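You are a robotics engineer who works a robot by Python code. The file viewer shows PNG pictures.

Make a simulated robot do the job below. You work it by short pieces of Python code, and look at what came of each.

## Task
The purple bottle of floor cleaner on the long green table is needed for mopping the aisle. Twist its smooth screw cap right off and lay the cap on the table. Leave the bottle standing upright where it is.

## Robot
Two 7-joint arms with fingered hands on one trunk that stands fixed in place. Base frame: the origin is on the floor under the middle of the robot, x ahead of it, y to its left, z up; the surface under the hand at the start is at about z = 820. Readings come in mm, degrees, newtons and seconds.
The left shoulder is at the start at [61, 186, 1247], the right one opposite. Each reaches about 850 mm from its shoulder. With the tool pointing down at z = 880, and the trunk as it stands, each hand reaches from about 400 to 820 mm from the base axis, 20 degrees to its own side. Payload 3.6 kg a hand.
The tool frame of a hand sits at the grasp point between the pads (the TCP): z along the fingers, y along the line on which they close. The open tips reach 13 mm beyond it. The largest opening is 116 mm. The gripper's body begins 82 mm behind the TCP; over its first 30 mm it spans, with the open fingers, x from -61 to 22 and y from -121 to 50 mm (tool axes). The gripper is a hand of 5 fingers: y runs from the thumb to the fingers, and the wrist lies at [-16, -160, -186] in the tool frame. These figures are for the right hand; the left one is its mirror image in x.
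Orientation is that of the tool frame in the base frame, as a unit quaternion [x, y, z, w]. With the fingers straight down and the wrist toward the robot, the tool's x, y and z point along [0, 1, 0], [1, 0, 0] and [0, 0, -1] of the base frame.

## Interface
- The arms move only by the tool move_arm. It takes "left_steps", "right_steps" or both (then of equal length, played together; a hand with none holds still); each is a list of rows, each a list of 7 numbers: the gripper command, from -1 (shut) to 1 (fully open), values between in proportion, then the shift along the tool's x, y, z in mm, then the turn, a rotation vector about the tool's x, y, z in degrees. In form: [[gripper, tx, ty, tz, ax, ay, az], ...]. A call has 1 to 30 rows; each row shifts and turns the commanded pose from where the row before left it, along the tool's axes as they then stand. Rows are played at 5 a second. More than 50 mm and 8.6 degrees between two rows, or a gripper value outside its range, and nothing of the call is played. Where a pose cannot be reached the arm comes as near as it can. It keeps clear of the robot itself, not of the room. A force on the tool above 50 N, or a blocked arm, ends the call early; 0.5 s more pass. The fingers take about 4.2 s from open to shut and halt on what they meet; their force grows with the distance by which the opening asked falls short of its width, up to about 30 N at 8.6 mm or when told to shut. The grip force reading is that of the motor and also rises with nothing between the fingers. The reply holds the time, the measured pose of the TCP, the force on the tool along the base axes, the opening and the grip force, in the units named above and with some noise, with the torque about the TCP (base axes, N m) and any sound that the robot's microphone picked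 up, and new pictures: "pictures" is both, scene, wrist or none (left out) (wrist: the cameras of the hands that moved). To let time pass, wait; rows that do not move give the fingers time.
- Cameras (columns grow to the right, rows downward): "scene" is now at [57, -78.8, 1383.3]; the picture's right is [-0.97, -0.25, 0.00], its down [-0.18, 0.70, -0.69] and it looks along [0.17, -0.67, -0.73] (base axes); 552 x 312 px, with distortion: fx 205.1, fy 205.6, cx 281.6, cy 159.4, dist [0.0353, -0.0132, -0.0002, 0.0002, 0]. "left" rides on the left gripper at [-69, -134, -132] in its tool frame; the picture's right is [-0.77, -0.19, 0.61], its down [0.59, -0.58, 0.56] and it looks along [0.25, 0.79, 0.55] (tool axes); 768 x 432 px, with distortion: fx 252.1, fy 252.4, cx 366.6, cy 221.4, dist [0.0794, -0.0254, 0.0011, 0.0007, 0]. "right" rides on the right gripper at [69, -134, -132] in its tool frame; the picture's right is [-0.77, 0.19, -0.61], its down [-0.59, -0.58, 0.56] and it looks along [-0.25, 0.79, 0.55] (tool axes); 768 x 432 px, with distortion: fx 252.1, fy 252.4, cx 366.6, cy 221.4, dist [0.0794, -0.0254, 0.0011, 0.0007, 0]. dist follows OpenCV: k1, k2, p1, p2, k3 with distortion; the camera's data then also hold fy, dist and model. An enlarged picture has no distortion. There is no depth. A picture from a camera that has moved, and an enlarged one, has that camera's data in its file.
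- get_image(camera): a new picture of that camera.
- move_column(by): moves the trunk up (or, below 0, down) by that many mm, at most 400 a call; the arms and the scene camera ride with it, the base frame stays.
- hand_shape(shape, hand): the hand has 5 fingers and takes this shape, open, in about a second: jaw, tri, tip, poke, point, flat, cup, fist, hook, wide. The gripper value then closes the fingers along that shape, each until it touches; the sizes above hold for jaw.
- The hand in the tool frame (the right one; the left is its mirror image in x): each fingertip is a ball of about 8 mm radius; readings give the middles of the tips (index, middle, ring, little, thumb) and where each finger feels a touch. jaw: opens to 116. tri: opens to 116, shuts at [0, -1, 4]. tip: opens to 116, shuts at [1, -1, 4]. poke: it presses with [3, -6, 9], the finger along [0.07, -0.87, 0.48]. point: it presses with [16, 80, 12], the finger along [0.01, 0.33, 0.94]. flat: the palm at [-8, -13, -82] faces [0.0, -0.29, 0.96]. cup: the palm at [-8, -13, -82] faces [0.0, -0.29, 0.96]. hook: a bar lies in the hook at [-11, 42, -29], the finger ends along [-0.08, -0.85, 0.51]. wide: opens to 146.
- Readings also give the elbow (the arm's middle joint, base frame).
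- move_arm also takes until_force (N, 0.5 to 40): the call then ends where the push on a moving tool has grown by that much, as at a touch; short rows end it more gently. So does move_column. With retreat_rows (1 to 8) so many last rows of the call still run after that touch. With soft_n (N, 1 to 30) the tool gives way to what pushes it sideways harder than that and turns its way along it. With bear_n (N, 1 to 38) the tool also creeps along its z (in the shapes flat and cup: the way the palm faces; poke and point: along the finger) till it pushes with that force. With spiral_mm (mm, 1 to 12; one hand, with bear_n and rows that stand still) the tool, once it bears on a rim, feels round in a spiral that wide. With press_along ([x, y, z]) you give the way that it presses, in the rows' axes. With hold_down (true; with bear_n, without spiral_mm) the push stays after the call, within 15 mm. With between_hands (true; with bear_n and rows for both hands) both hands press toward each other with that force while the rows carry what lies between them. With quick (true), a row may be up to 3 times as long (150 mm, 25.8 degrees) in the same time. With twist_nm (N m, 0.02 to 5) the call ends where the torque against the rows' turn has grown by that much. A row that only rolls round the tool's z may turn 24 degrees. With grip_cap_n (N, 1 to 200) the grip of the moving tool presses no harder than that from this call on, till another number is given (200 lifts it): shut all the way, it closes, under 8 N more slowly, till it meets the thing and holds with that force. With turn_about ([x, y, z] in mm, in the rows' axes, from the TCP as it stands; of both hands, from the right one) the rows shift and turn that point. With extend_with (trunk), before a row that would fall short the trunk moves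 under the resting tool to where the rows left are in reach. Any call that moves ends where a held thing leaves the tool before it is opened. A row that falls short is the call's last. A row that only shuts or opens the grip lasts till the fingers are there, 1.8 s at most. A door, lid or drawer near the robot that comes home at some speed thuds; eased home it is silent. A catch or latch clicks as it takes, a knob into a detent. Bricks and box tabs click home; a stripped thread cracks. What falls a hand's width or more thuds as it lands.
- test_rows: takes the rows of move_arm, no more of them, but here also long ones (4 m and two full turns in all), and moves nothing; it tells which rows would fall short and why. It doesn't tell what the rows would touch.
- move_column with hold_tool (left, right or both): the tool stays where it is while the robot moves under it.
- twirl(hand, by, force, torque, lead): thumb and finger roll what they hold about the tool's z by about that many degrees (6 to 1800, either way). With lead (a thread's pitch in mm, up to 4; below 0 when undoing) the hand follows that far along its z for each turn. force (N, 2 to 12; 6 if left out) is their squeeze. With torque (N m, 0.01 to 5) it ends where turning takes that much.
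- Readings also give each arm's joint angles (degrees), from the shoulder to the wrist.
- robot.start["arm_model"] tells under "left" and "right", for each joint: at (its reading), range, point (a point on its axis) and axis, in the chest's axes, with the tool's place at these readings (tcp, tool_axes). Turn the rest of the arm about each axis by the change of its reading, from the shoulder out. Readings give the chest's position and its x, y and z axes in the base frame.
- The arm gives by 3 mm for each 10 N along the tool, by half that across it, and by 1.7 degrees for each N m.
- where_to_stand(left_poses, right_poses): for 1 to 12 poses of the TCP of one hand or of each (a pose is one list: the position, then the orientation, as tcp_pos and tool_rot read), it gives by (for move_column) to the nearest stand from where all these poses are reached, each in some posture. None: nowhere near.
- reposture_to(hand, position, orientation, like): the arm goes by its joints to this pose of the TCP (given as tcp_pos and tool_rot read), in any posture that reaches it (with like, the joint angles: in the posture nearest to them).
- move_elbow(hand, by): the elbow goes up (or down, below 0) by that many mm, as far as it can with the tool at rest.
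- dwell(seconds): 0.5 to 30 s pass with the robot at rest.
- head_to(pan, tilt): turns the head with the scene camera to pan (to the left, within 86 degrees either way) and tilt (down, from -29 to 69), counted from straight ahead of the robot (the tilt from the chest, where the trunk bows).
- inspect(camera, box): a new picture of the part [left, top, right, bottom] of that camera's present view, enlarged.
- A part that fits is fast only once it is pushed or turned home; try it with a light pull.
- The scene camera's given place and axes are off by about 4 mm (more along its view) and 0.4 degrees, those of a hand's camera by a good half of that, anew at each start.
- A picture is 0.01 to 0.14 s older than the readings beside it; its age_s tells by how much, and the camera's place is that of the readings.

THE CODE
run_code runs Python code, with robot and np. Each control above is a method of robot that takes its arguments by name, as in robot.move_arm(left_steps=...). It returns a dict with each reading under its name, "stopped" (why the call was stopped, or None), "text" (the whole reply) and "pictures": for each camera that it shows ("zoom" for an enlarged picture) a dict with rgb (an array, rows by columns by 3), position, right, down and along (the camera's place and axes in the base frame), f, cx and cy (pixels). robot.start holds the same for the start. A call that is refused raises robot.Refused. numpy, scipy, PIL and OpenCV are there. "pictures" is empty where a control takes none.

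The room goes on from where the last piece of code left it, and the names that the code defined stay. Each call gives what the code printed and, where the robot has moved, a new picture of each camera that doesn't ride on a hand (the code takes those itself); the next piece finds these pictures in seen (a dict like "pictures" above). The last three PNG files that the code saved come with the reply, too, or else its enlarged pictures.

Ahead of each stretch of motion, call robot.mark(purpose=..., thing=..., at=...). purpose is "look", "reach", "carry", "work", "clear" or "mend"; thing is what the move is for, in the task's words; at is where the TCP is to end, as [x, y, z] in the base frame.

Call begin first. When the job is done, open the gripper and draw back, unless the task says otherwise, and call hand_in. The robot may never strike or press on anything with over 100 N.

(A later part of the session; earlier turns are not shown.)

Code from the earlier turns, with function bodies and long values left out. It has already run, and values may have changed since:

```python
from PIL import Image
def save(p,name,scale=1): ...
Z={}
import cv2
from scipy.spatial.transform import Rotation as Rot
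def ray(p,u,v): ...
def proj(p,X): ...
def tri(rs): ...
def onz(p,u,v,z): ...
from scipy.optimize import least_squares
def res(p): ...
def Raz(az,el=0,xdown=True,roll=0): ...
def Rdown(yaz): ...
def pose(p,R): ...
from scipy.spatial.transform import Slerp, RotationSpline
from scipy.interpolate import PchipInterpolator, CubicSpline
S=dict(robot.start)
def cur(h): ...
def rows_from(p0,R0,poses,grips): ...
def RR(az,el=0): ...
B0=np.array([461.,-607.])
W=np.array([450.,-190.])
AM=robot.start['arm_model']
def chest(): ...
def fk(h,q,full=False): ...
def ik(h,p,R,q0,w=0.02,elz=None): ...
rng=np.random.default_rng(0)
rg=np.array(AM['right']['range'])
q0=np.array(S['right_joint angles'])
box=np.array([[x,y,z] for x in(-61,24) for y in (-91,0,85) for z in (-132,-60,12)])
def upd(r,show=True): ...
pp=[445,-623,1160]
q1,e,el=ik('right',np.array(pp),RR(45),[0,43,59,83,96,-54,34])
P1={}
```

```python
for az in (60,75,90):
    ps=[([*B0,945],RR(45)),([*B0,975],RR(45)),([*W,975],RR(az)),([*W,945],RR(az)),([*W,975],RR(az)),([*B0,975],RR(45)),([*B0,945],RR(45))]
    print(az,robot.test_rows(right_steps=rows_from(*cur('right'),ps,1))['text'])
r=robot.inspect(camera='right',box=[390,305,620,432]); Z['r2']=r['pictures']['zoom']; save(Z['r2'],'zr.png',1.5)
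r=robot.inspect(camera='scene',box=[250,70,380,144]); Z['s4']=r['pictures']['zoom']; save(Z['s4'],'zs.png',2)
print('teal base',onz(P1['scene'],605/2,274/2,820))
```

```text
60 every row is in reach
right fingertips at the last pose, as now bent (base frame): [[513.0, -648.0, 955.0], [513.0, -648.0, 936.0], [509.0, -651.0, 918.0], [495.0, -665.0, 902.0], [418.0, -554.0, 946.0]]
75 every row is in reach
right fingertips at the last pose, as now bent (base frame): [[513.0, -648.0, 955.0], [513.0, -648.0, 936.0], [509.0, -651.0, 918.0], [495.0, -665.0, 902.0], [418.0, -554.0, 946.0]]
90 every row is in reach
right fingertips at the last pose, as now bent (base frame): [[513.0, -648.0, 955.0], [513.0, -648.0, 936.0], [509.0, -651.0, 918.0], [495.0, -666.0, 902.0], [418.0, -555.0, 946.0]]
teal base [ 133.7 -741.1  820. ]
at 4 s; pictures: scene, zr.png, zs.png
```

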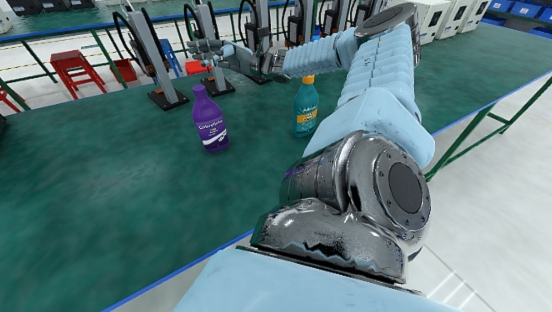

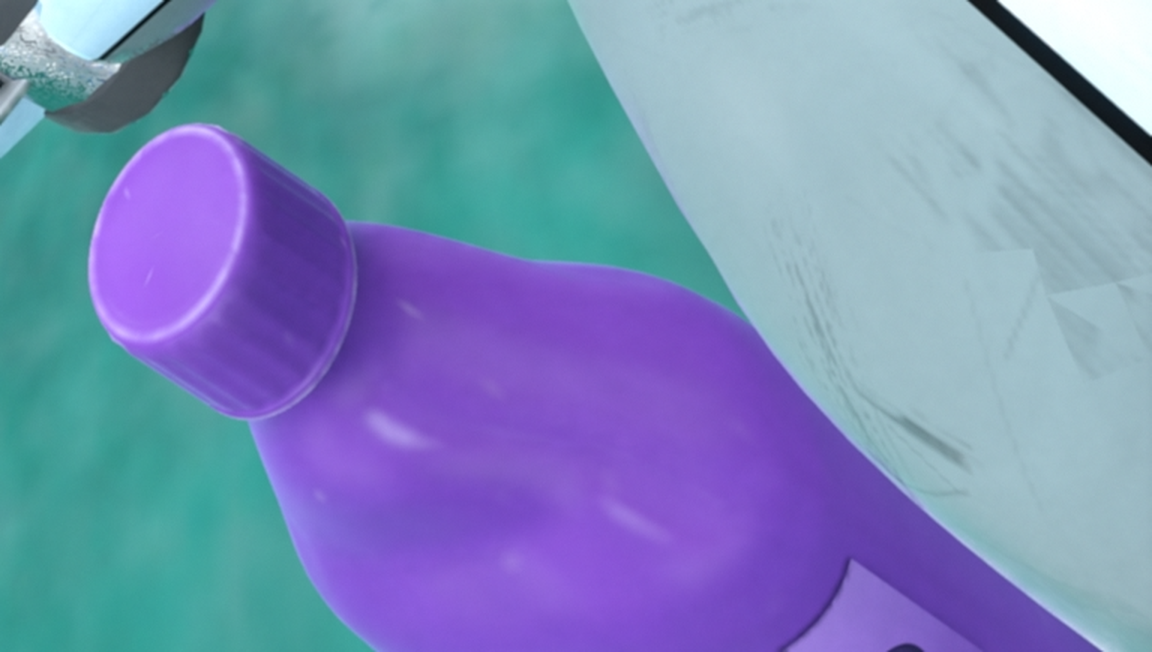

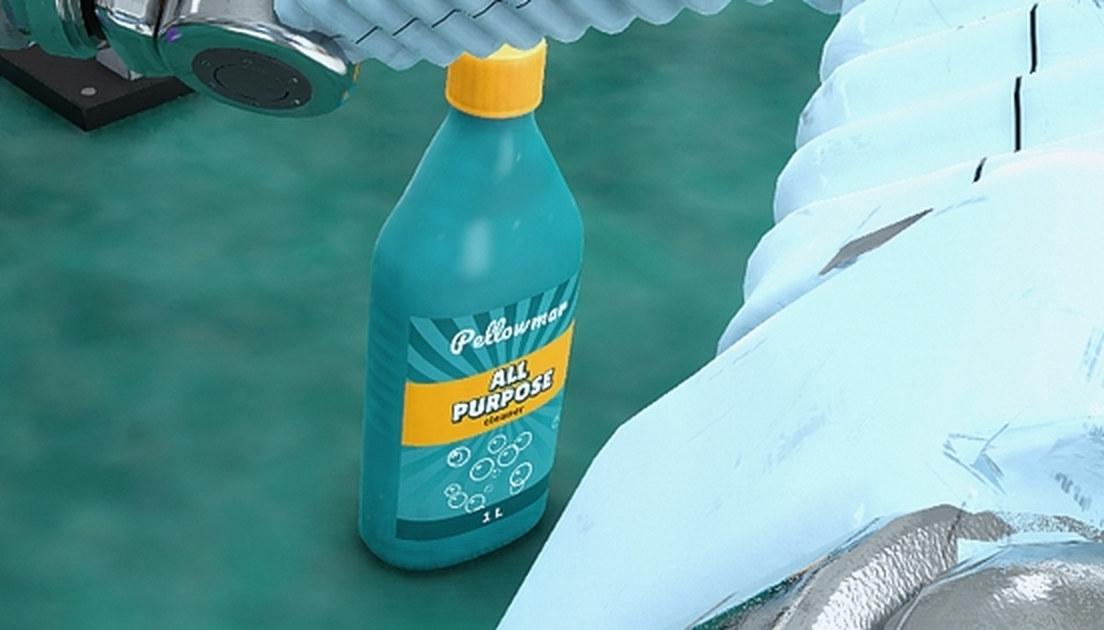

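```python
rs=[ray(Z['s1'],463/2,117/2),ray(Z['r'],548,133),ray(Z['r2'],168/1.5,232/1.5)]
print(tri(rs),tri(rs[1:]))
print('scratch',tri([ray(Z['s1'],456/2,132/2),ray(Z['r'],532,128),ray(Z['r2'],149/1.5,276/1.5)]))
print('label corner',tri([ray(Z['s2'],622/2,78/2),ray(Z['r'],391,348),ray(Z['r2'],850/1.5,560/1.5)]))
def circ(c,r,z): 
    a=np.linspace(0,2*np.pi,80);return np.c_[c[0]+r*np.cos(a),c[1]+r*np.sin(a),np.full(80,z)]
def sup(c,a,b,n,th,z):
    t=np.linspace(0,2*np.pi,120);u=a*np.sign(np.cos(t))*abs(np.cos(t))**(2/n);v=b*np.sign(np.sin(t))*abs(np.sin(t))**(2/n);th=np.radians(th)
    return np.c_[c[0]+u*np.cos(th)-v*np.sin(th),c[1]+u*np.sin(th)+v*np.cos(th),np.full(120,z)]
def overlay(p,curves,name,sc=1.5):
    im=cv2.resize(p['rgb'],None,fx=sc,fy=sc,interpolation=cv2.INTER_CUBIC)
    for c in curves:
        uv=(proj(p,c)+.5)*sc-.5
        cv2.polylines(im,[np.round(uv*8).astype(np.int32)],False,(255,255,0),1,cv2.LINE_AA,3)
    Image.fromarray(im).save(name)
c=tri(rs)[0]
cv=[circ(c,19.5,c[2]-1),circ(c,19.5,c[2]-28),sup(c,52,37,2.5,45,962),sup(c,52,37,2.5,45,826)]
overlay(Z['r2'],cv,'o1.png');overlay(Z['r'],cv,'o2.png');overlay(Z['s'],cv,'o3.png',2)
```

```text
(array([ 456.3, -600.4, 1070.7]), [np.float64(2.551091314594287), np.float64(1.4069215754358004), np.float64(1.2360968025258865)]) (array([ 456.8, -600.1, 1072.1]), [np.float64(0.20163732909925466), np.float64(0.20163732909936954)])
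scratch (array([ 454.4, -592.9, 1070.7]), [np.float64(2.7846304710472736), np.float64(1.397905956385695), np.float64(1.4423070197981829)])
label corner (array([ 411.9, -621.1,  965.4]), [np.float64(1.740236173979679), np.float64(0.22144550130575927), np.float64(1.608740731048838)])
at 4 s; pictures: o1.png, o2.png, o3.png
```

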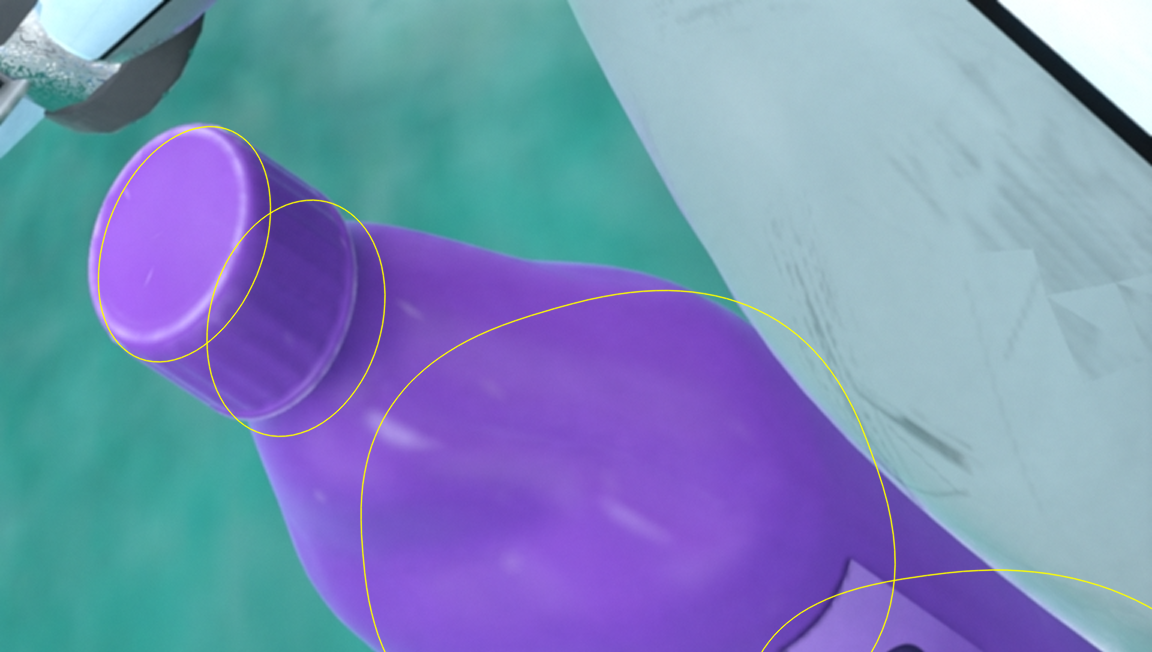

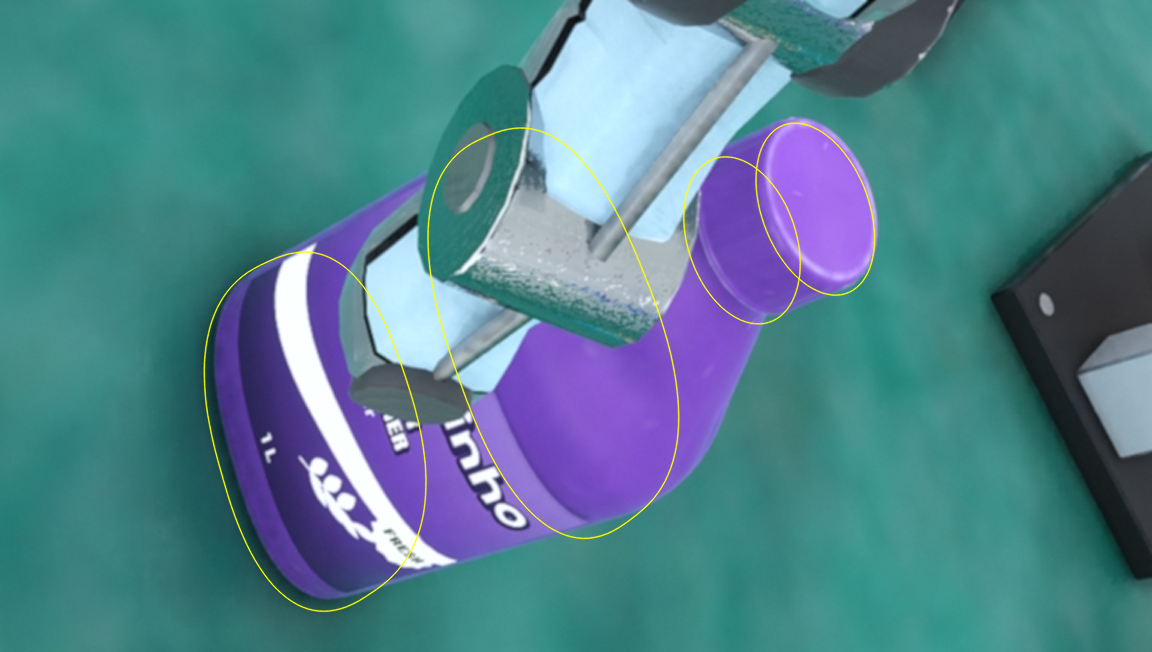

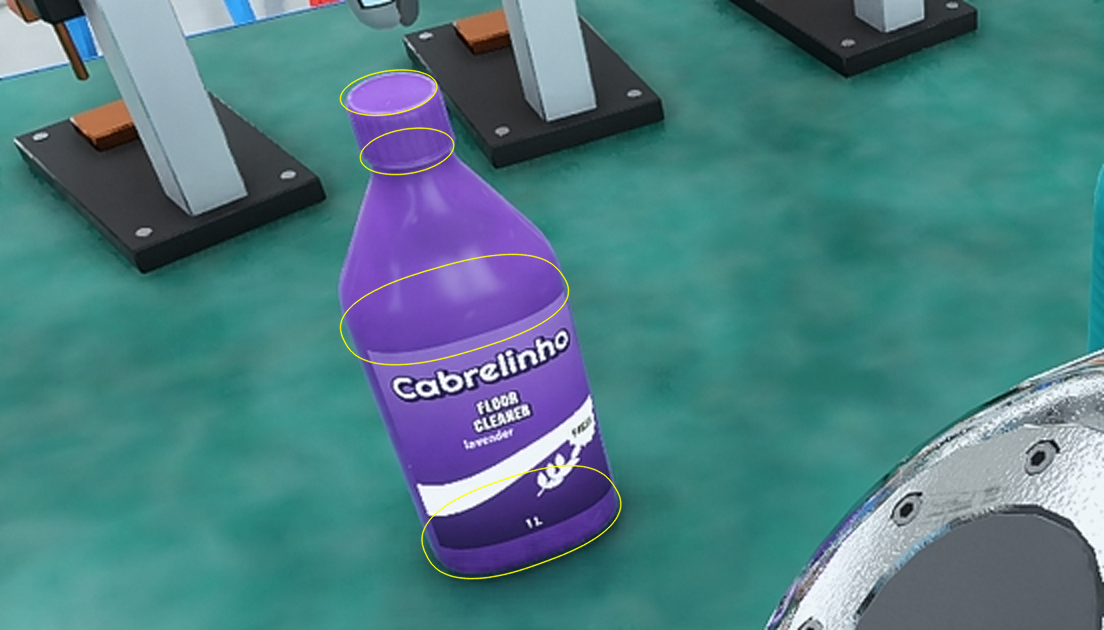

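```python
def path(p0,R0,wps,vmax=35,wmax=7.5,nmin=3,ease=True):
    """smooth path through waypoints [(p,R)], eased at both ends"""
    P=np.array([p0]+[w[0] for w in wps],float);Rs=Rot.concatenate([R0]+[w[1] for w in wps])
    d=[max(np.linalg.norm(P[i+1]-P[i])/vmax,np.degrees((Rs[i].inv()*Rs[i+1]).magnitude())/wmax,1e-3) for i in range(len(wps))]
    s=np.r_[0,np.cumsum(d)];fp=PchipInterpolator(s,P);fr=Slerp(s,Rs)
    n=max(nmin,int(np.ceil(s[-1]+(2 if ease else 0))))
    w=np.ones(n)
    if ease and n>=5: w[:2]=[.35,.7];w[-2:]=[.65,.3]
    u=np.clip(np.cumsum(w)/w.sum()*s[-1],0,s[-1])
    return [(fp(x),fr(x)) for x in u]
def brief(r,hs=('left','right')):
    upd(r,False)
    print('t',r.get('clock'),'stopped',r['stopped'])
    for h in hs:
        R=Rot.from_quat(S[h+'_tool_rot']).as_matrix()
        print(h,S[h+'_tcp_pos'],'yaz %.1f'%np.degrees(np.arctan2(R[1,1],R[0,1])),'axes z-comp',[round(float(v),3) for v in R[2]],'F',S[h+'_ft_force'],'T',S[h+'_ft_torque'],'gap',S[h+'_finger_gap'],'grip',S[h+'_gripper_force'])
        print('   tips',S[h+'_fingertips'],'q',S[h+'_joint angles'],'elbow',S[h+'_elbow'])
    print({k:v for k,v in r.items() if k not in robot.start and k not in('pictures','text')})
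def snap(cams):
    o={}
    for c in cams:
        o[c]=robot.get_image(camera=c)['pictures'][c]; save(o[c],c+'.png',2 if c=='scene' else 1.5)
    return o
G0=np.array([458.5,-598.5,945])
ps=path(*cur('right'),[([443,-614,1080],RR(45)),([450,-607,990],RR(45)),(G0,RR(45))],vmax=28)
rows=rows_from(*cur('right'),ps,1);print(np.array(rows))
robot.mark(purpose='reach',thing='purple bottle of floor cleaner',at=G0.tolist())
brief(robot.move_arm(right_steps=rows),['right'])
P2=snap(['right'])
r=robot.inspect(camera='scene',box=[160,70,340,172]); Z['s5']=r['pictures']['zoom']; save(Z['s5'],'zs.png',2)
```

```text
[[  1.   -9.4  -1.2   0.9  -0.    0.    0. ]
 [  1.  -18.8  -2.2   1.8  -0.    0.1   0. ]
 [  1.  -26.9  -2.6   2.4  -0.1   0.1   0.1]
 [  1.  -26.9  -2.1   2.1  -0.    0.1   0. ]
 [  1.  -27.   -0.7   2.2   0.    0.    0. ]
 [  1.  -27.    0.4   2.9   0.    0.    0. ]
 [  1.  -26.8   0.5   3.7   0.    0.    0. ]
 [  1.  -26.4   0.    5.5   0.    0.    0. ]
 [  1.  -17.   -0.    5.    0.    0.    0. ]
 [  1.   -7.8   0.    2.5   0.    0.    0. ]]
t 6.5 stopped None
right [458.5, -596.5, 946.2] yaz -45.4 axes z-comp [1.0, -0.007, 0.003] F [-0.4, 0.1, 0.2] T [0.01, 0.01, -0.03] gap 116.0 grip 0.0
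   tips [[9.6, 66.3, 4.8], [-10.5, 65.5, 5.7], [-27.4, 66.1, 0.5], [-43.5, 66.0, -19.5], [-0.7, -67.4, 4.2]] q [-9.2, 67.5, -16.0, 61.5, 43.9, 42.3, 121.0] elbow [21.7, -476.3, 1101.0]
{"right joints allow a turn about the tool's z of": [40.0, -20.0]}
at 7 s; pictures: scene, right.png, zs.png
```

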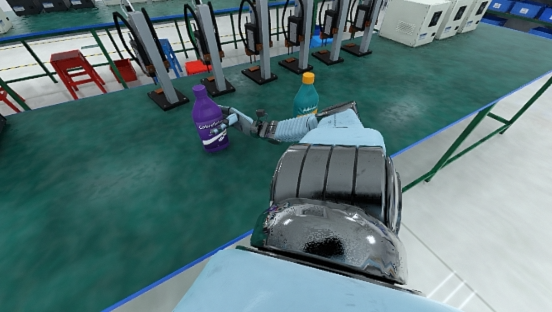

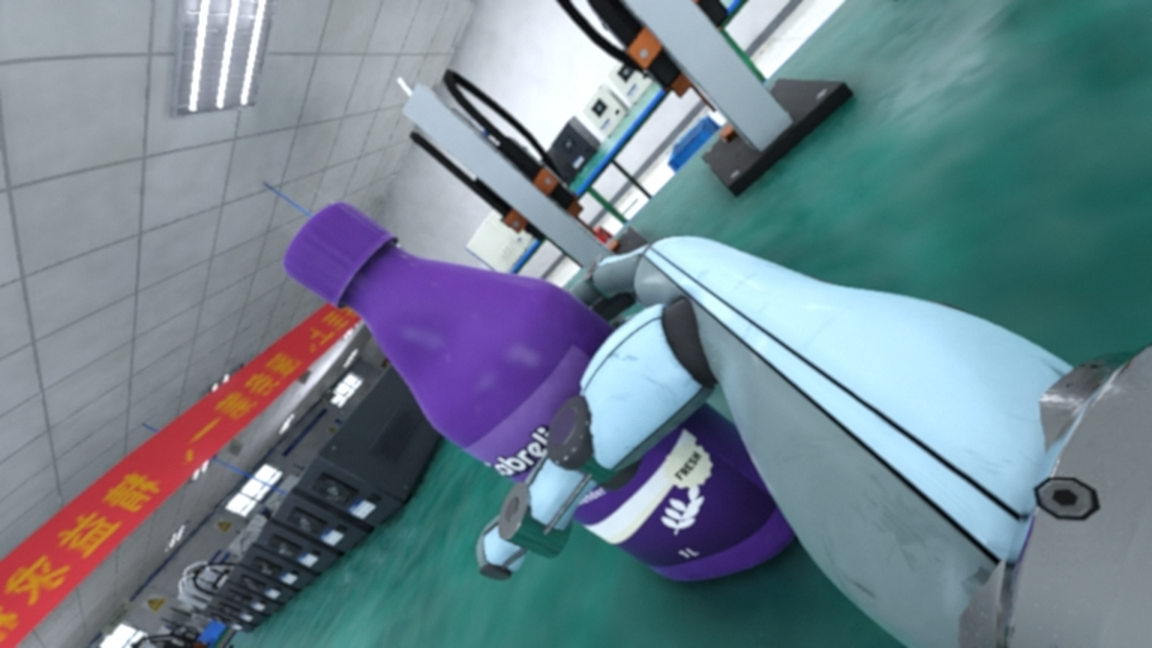

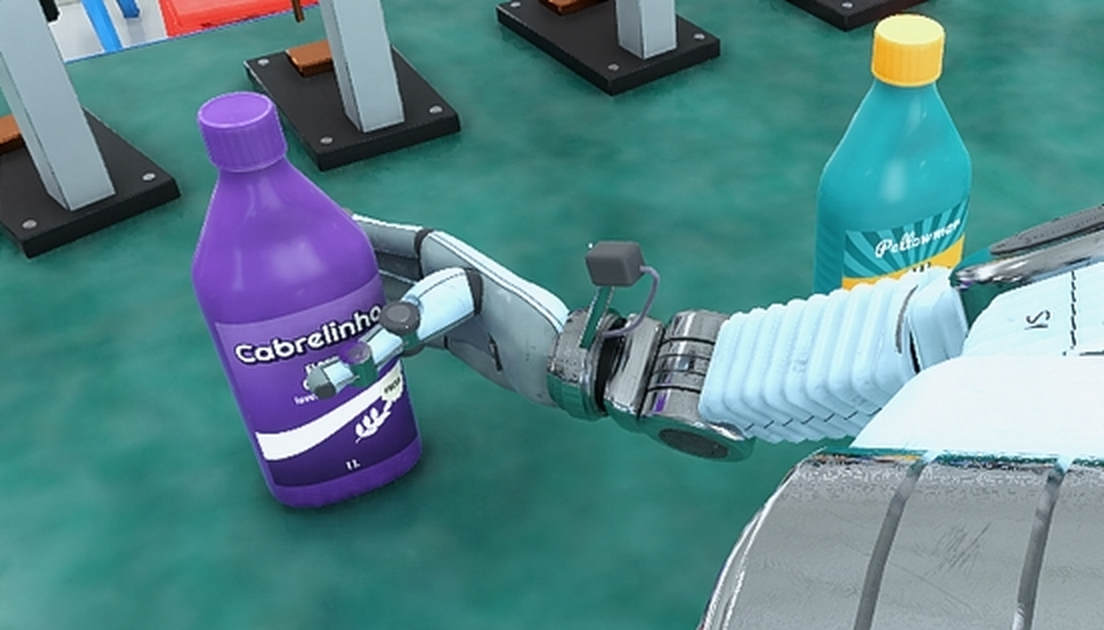

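```python
r=robot.inspect(camera='right',box=[160,120,320,230]); Z['r3']=r['pictures']['zoom']
c=np.array([456.8,-600.1,1072])
cv=[circ(c,18.7,c[2]-1),circ(c,19,c[2]-26)]
overlay(Z['r3'],cv,'o1.png')
cv+=[sup(c,50,34,2.5,45,964),sup(c,50,34,2.5,45,826)]
overlay(P2['right'],cv,'o2.png')
print('1L',tri([ray(Z['r'],179,298),ray(P2['right'],688/1.5,553/1.5)]))
print('stem',tri([ray(Z['r'],199,304),ray(P2['right'],672/1.5,537/1.5)]))
```

```text
1L (array([ 434.3, -577. ,  851.3]), [np.float64(0.831078685442772), np.float64(0.8310786854429907)])
stem (array([ 429.5, -579.7,  868.6]), [np.float64(0.479013502316287), np.float64(0.47901350231633083)])
at 7 s; pictures: o1.png, o2.png
```

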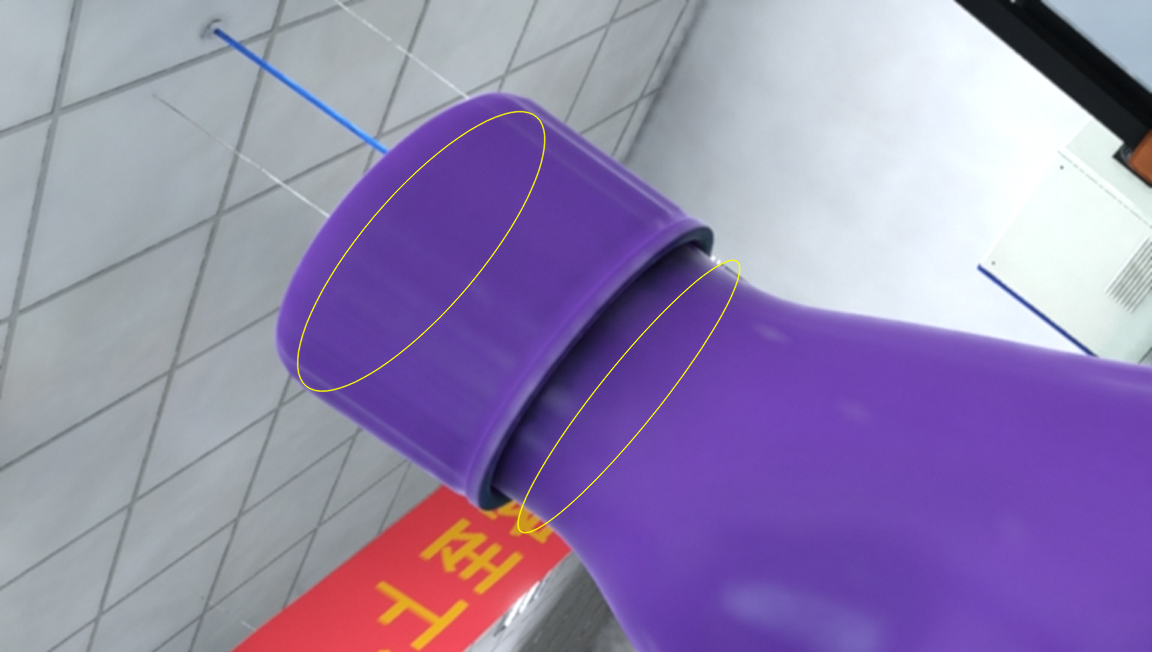

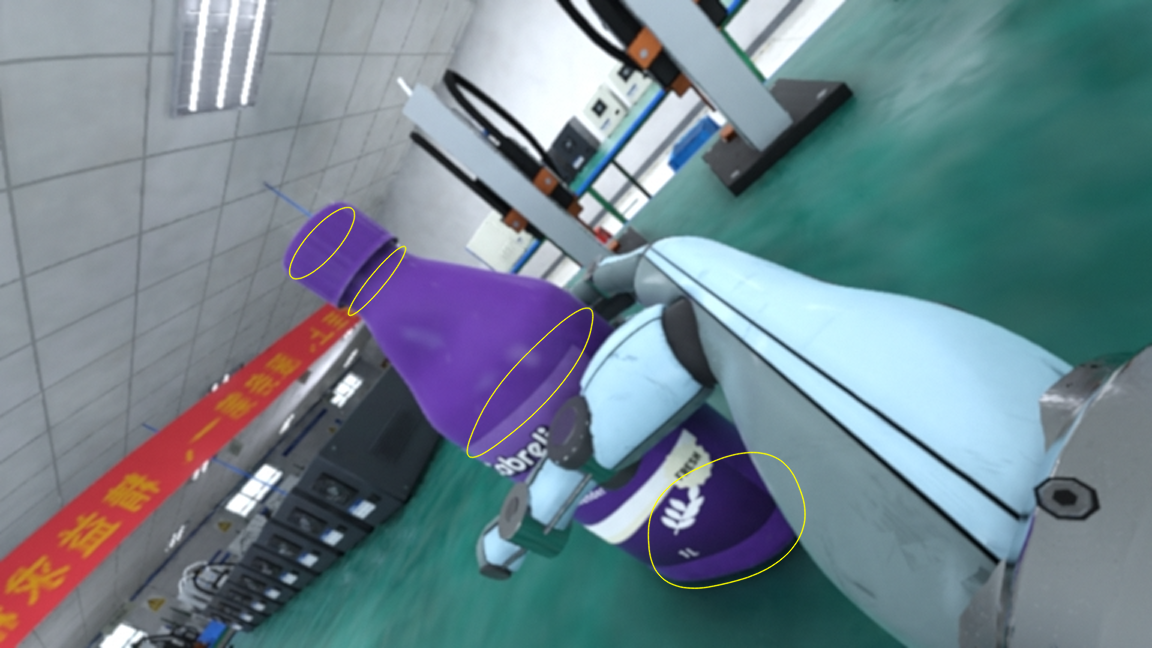

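```python
GP,GR=cur('right')
robot.mark(purpose='reach',thing='purple bottle of floor cleaner',at=GP.tolist())
r=robot.move_arm(right_steps=[[-1,0,0,0,0,0,0]]*4);brief(r,['right'])
P3=snap(['right'])
r=robot.inspect(camera='right',box=[160,120,320,230]); Z['r4']=r['pictures']['zoom'];overlay(Z['r4'],cv[:2],'o1.png')
r=robot.inspect(camera='scene',box=[160,70,340,172]); Z['s6']=r['pictures']['zoom']; save(Z['s6'],'zs.png',2)
```

```text
t 9.3 stopped None
right [458.6, -596.5, 946.6] yaz -45.4 axes z-comp [1.0, 0.001, 0.003] F [-0.5, 0.9, 1.9] T [-0.06, -0.07, -0.05] gap 64.9 grip 30.1
   tips [[7.8, 38.9, 3.6], [-9.5, 39.6, 4.4], [-27.1, 40.0, -0.5], [-43.6, 38.6, -15.5], [0.1, -38.5, 6.7]] q [-9.2, 67.4, -15.9, 61.5, 43.9, 42.4, 120.7] elbow [21.7, -477.8, 1101.0]
{'left_mean force': [-0.05, -0.05, -0.08], 'right_mean force': [-0.05, 0.18, 0.23], 'right_touch': [[8.9, 33.5, 3.5], [-9.2, 34.1, 4.5], [-26.6, 34.8, -1.3], [-44.5, 34.7, -16.5], [2.8, -25.4, -13.0]], "right joints allow a turn about the tool's z of": [40.0, -20.0]}
at 9 s; pictures: scene, right.png, o1.png, zs.png
```

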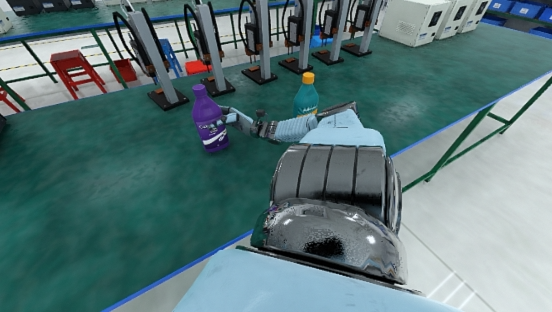

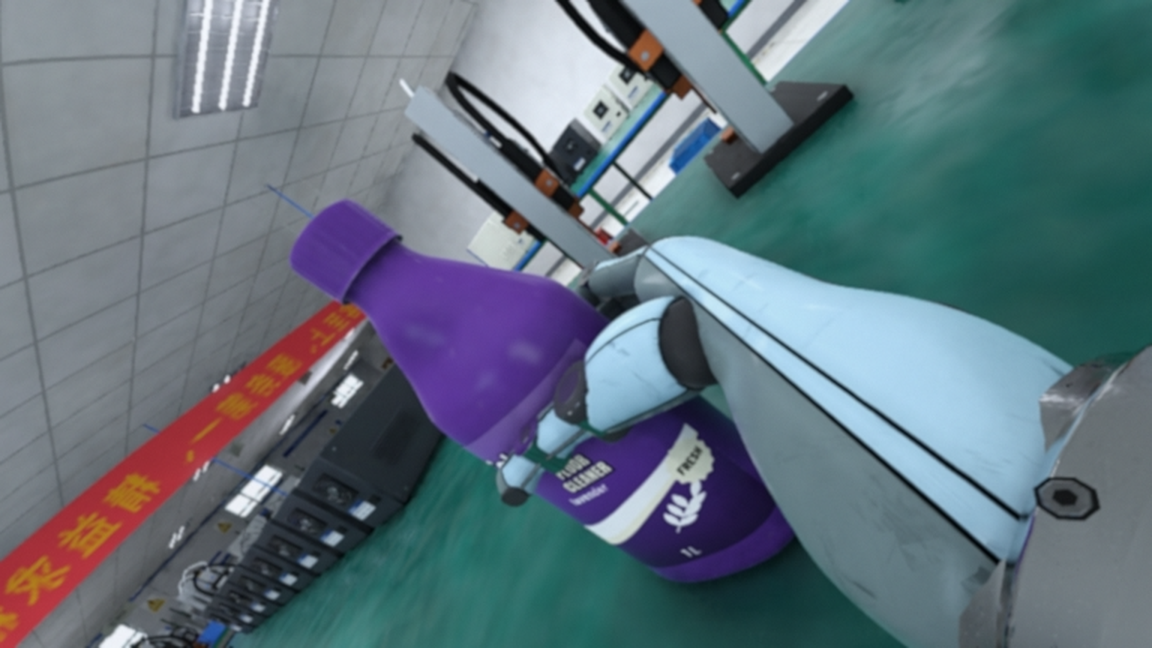

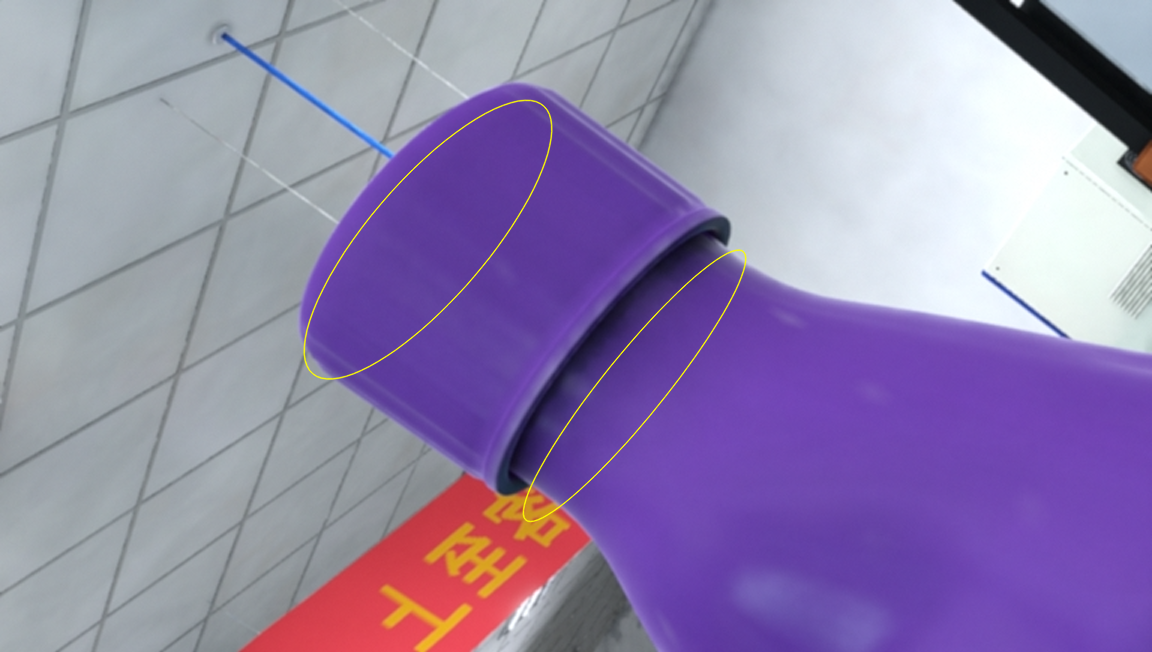

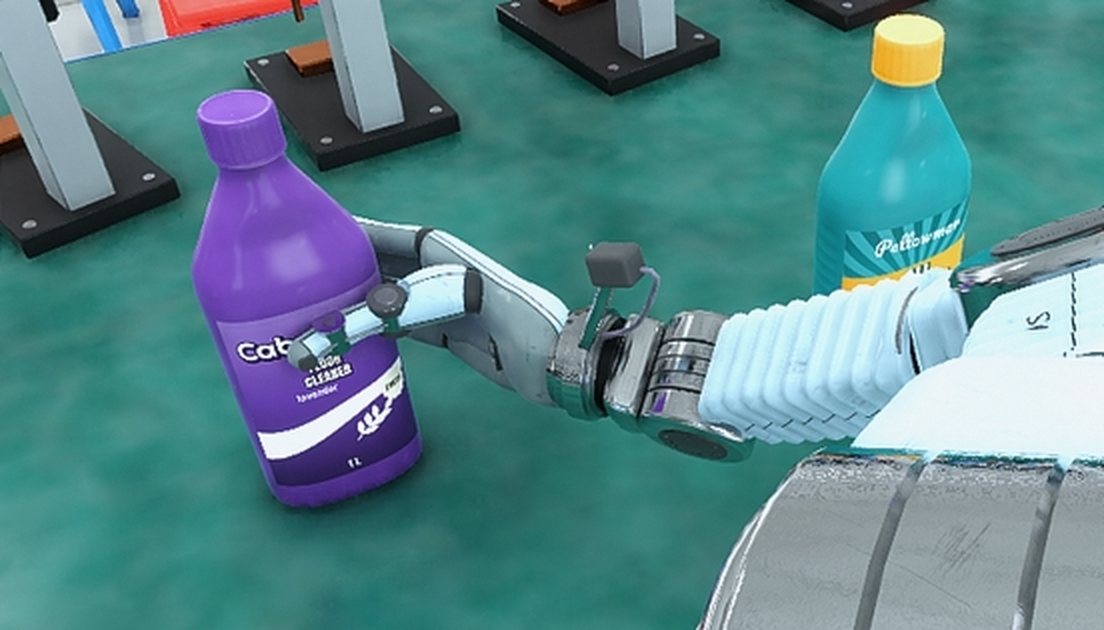

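```python
import re
for Wc in ([450,-190],[470,-160],[500,-130],[420,-210],[400,-240],[440,-250]):
    A=[-120,-130,-140,-150,-160,-170]
    ps=[([*Wc,1140],Rdown(-110))]+[([*Wc,1066],Rdown(a)) for a in A]
    t1=robot.test_rows(left_steps=rows_from(*cur('left'),ps,1))['text'].split('\n')[0]
    A2=[-120,-90,-60,-30,0,10,20,30,40,50,60,70]
    ps=[([*Wc,1140],Rdown(-110))]+[([*Wc,1066],Rdown(a)) for a in A2]
    t2=robot.test_rows(left_steps=rows_from(*cur('left'),ps,1))['text'].split('\n')[0]
    def first(t,A):
        m=re.search(r'\(row (\d+): ([^;]*)',t);return (A[int(m.group(1))-2],m.group(1),m.group(2)) if m else t
    print(Wc,first(t1,A),first(t2,A2))
```

```text
[450, -190] (-150, '5', 'the arm is stretched') (50, '11', "the arm would meet the robot's body")
[470, -160] (-150, '5', 'the arm is stretched') (60, '12', "the arm would meet the robot's body")
[500, -130] (-140, '4', 'the arm is stretched') (70, '13', "the arm would meet the robot's body")
[420, -210] (-160, '6', 'the arm is stretched') (40, '10', "the arm would meet the robot's body")
[400, -240] (-160, '6', 'the arm is stretched') (30, '9', "the arm would meet the robot's body")
[440, -250] (-140, '4', 'the arm is stretched') (30, '9', "the arm would meet the robot's body")
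at 9 s; pictures: scene
```

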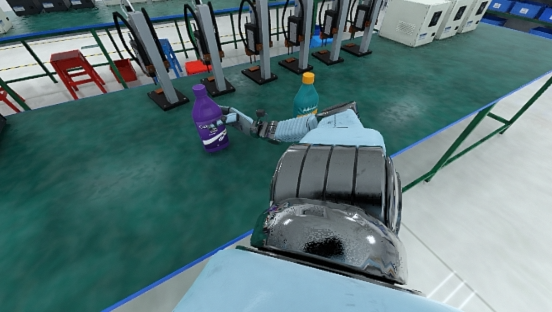

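```python
W=np.array([470.,-160.])
dR=Rot.from_euler('z',25,degrees=True)
WR=dR*GR
robot.mark(purpose='carry',thing='purple bottle of floor cleaner',at=[470,-160,946])
p0,R0=cur('right')
ps=[(p0+[0,0,d],R0) for d in (3,9,17,25)]
r=robot.move_arm(right_steps=rows_from(p0,R0,ps,-1));brief(r,['right'])
P4=snap(['right'])
```

```text
t 10.6 stopped None
right [460.7, -597.5, 968.7] yaz -45.3 axes z-comp [1.0, -0.008, 0.002] F [0.8, 0.4, -8.6] T [0.06, 0.0, 0.02] gap 64.9 grip 30.2
   tips [[7.8, 38.9, 3.6], [-9.5, 39.6, 4.4], [-28.4, 39.4, -1.5], [-43.6, 38.6, -15.5], [0.1, -38.5, 6.7]] q [-13.0, 70.4, -12.4, 67.0, 46.4, 39.3, 120.0] elbow [12.6, -482.9, 1118.1]
{'right_touch': [[8.2, 33.3, 3.6], [-10.1, 34.1, 3.1], [-27.5, 35.1, -1.0], [-44.2, 34.1, -15.5], [1.6, -24.6, -13.5]], "right joints allow a turn about the tool's z of": [40.0, -30.0]}
at 11 s; pictures: scene, right.png
```

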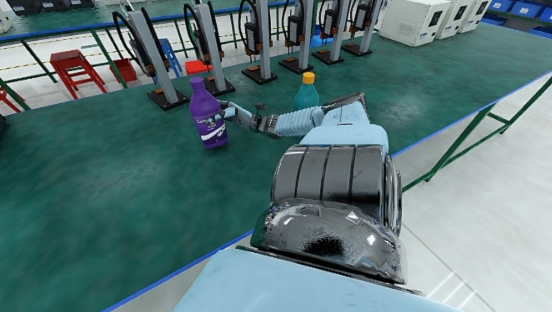

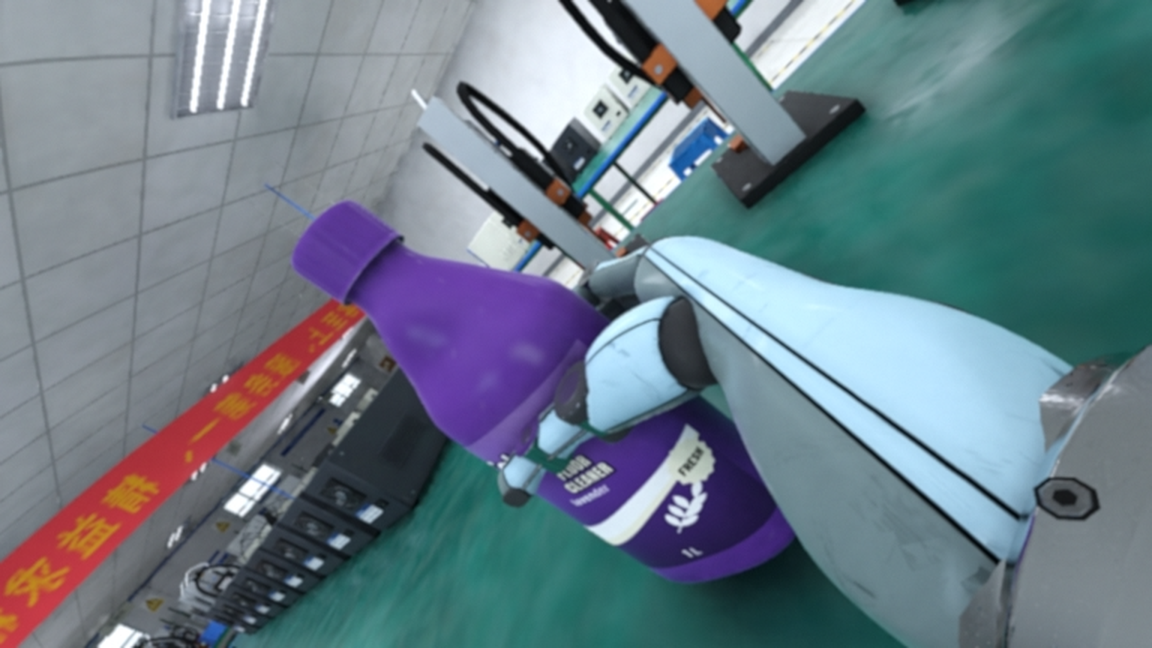

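```python
def pathn(p0,R0,wps,n):
    return path(p0,R0,wps,vmax=1e3,wmax=250,nmin=n)
robot.mark(purpose='carry',thing='purple bottle of floor cleaner',at=[470,-160,946])
r=robot.hand_shape(shape='tri',hand='left');upd(r,False)
r=robot.head_to(pan=-25,tilt=42);upd(r,False)
n=22
p0,R0=cur('right')
psR=pathn(p0,R0,[([467,-380,978],Rot.from_euler('z',12.5,degrees=True)*R0),([470,-185,970],Rot.from_euler('z',24,degrees=True)*R0),([*W,956],dR*R0)],n)
rowsR=rows_from(p0,R0,psR,-1)
psL=pathn(*cur('left'),[([470,-163,1135],Rdown(-125))],n)
rowsL=rows_from(*cur('left'),psL,np.linspace(0.96,0.15,n))
print(np.abs(np.array(rowsL)).max(0),np.abs(np.array(rowsR)).max(0))
t=robot.test_rows(left_steps=rowsL,right_steps=rowsR)['text'];print(t)
if 'fall short' not in t:
    r=robot.move_arm(left_steps=rowsL,right_steps=rowsR);brief(r)
    if not r['stopped']:
        r=robot.move_arm(right_steps=[[-1,-3,0,0,0,0,0]]*2+[[-1,-1.5,0,0,0,0,0]]*7,until_force=7);brief(r,['right'])
P5=snap(['scene','left','right'])
```

```text
[1.  9.4 8.8 7.1 0.  0.  6.2] [ 1.   8.1 14.8 20.1  1.3  0.   0. ]
every row is in reach
left fingertips at the last pose, as now bent (base frame): [[423.0, -210.0, 1131.0], [439.0, -222.0, 1131.0], [506.0, -155.0, 1186.0], [516.0, -160.0, 1196.0], [507.0, -107.0, 1132.0]]
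right fingertips at the last pose, as now bent (base frame): [[506.0, -168.0, 965.0], [506.0, -167.0, 947.0], [505.0, -173.0, 929.0], [499.0, -187.0, 913.0], [434.0, -139.0, 957.0]]
t 18.9 stopped None
left [468.1, -161.5, 1137.1] yaz -124.9 axes z-comp [-0.002, 0.001, -1.0] F [0.1, 0.0, 0.3] T [-0.01, -0.05, 0.03] gap 67.1 grip 0.0
   tips [[-9.0, 41.3, 4.6], [9.9, 41.7, 3.6], [26.1, -27.1, -50.9], [37.0, -28.7, -60.3], [0.3, -41.7, 5.0]] q [87.8, 12.1, -35.5, 51.9, 105.9, -97.3, -64.7] elbow [370.6, 141.5, 1221.1]
right [468.1, -158.0, 955.2] yaz -20.5 axes z-comp [1.0, -0.005, 0.003] F [-0.5, 0.6, -8.8] T [0.03, 0.02, 0.0] gap 63.4 grip 30.0
   tips [[8.0, 38.3, 4.7], [-9.5, 39.6, 4.4], [-27.6, 40.1, 0.3], [-43.6, 38.6, -15.5], [-0.4, -39.4, 4.9]] q [-12.7, 36.3, -14.1, 115.6, 41.8, 2.1, 78.0] elbow [-19.1, -371.2, 973.9]
{'right_touch': [[8.1, 35.1, 4.1], [-9.9, 34.0, 4.0], [-27.8, 35.4, -1.0], [-43.6, 34.1, -15.8], [1.4, -24.8, -13.4]], "left joints allow a turn about the tool's z of": [10.0, -170.0], "right joints allow a turn about the tool's z of": [170.0, -90.0]}
t 21.1 stopped stopped in row 8 (right hand): the force on the tool changed by as much as was asked; the commanded pose now lies on the row's line, as far along as the tool got
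right [467.5, -158.2, 946.4] yaz -20.5 axes z-comp [1.0, -0.002, 0.002] F [0.5, 0.3, -5.8] T [0.05, -0.01, -0.03] gap 63.4 grip 29.6
   tips [[8.0, 38.3, 4.7], [-9.5, 39.6, 4.4], [-27.7, 40.3, 0.5], [-43.6, 38.6, -15.5], [-0.4, -39.4, 4.9]] q [-12.3, 36.9, -15.6, 113.7, 41.8, 4.4, 78.1] elbow [-17.8, -373.1, 975.4]
{'right_touch': [[8.3, 35.3, 3.7], [-9.9, 33.6, 4.1], [-26.9, 35.0, -0.8], [-43.9, 33.6, -15.4], [3.0, -25.0, -13.0]], "right joints allow a turn about the tool's z of": [170.0, -90.0], 'stopped in row 8 (right hand)': "the force on the tool changed by as much as was asked; the commanded pose now lies on the row's line, as far along as the tool got"}
at 21 s; pictures: scene, scene.png, left.png, right.png
```

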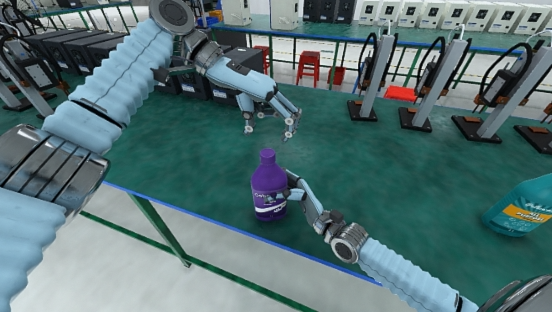

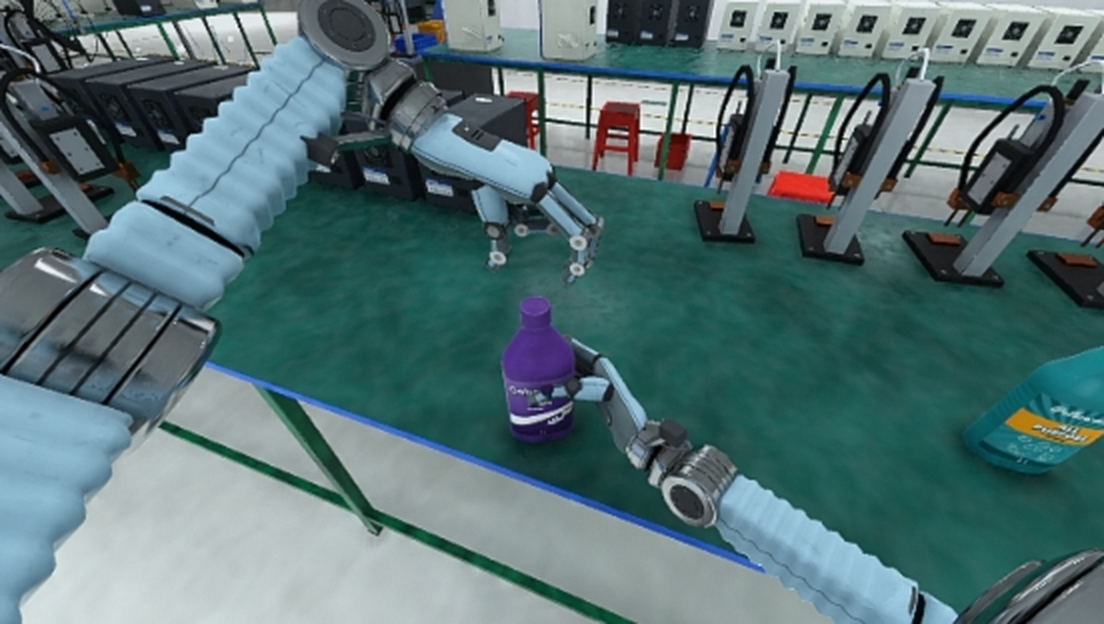

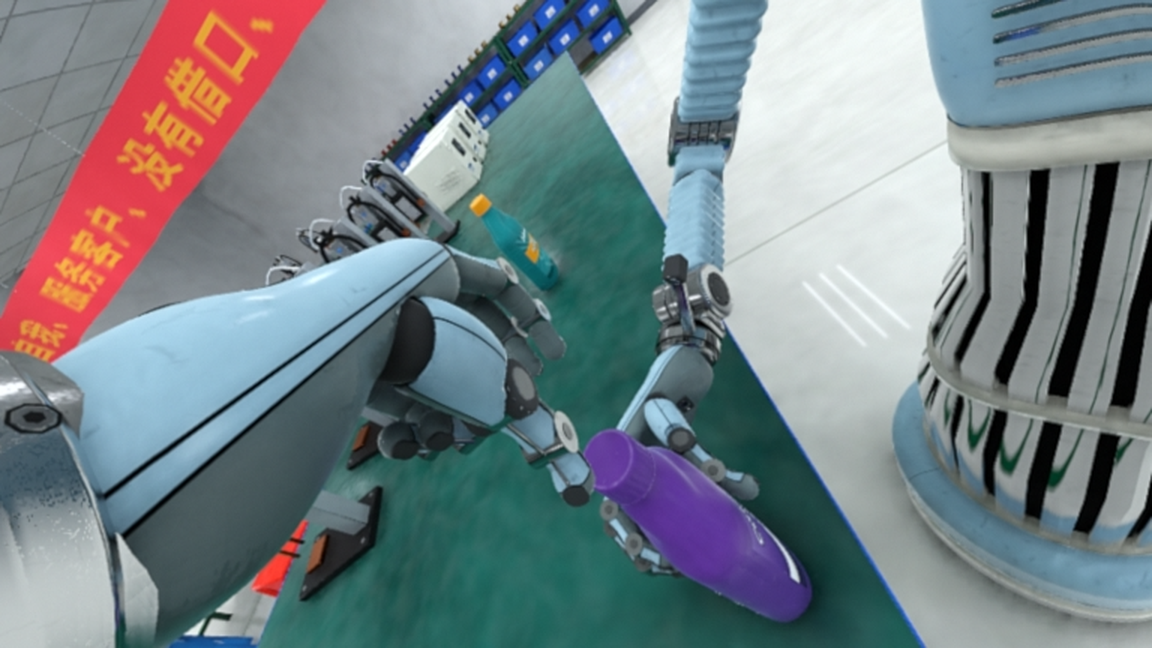

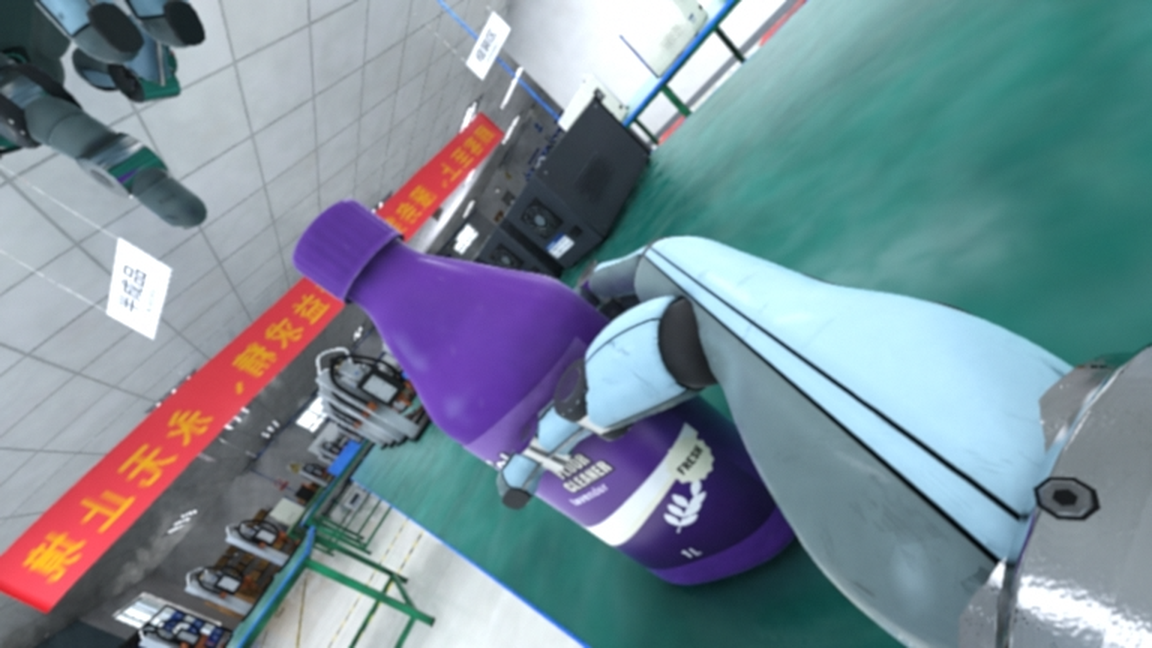

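```python
def zoom(cam,box): return robot.inspect(camera=cam,box=box)['pictures']['zoom']
Z['l1']=zoom('left',[350,275,478,347]);Z['r5']=zoom('right',[160,120,320,230]);Z['s7']=zoom('scene',[222,125,314,177])
p,R=cur('right')
c=p+R.apply([128,4.5,-3.8]);print(c)
cv=[circ(c,18.7,c[2]-1.5),circ(c,19.6,c[2]-25)]
overlay(Z['l1'],cv,'o1.png');overlay(Z['r5'],cv,'o2.png');overlay(Z['s7'],cv,'o3.png',2)
```

```text
[ 470.6 -163.6 1074.4]
at 21 s; pictures: o1.png, o2.png, o3.png
```

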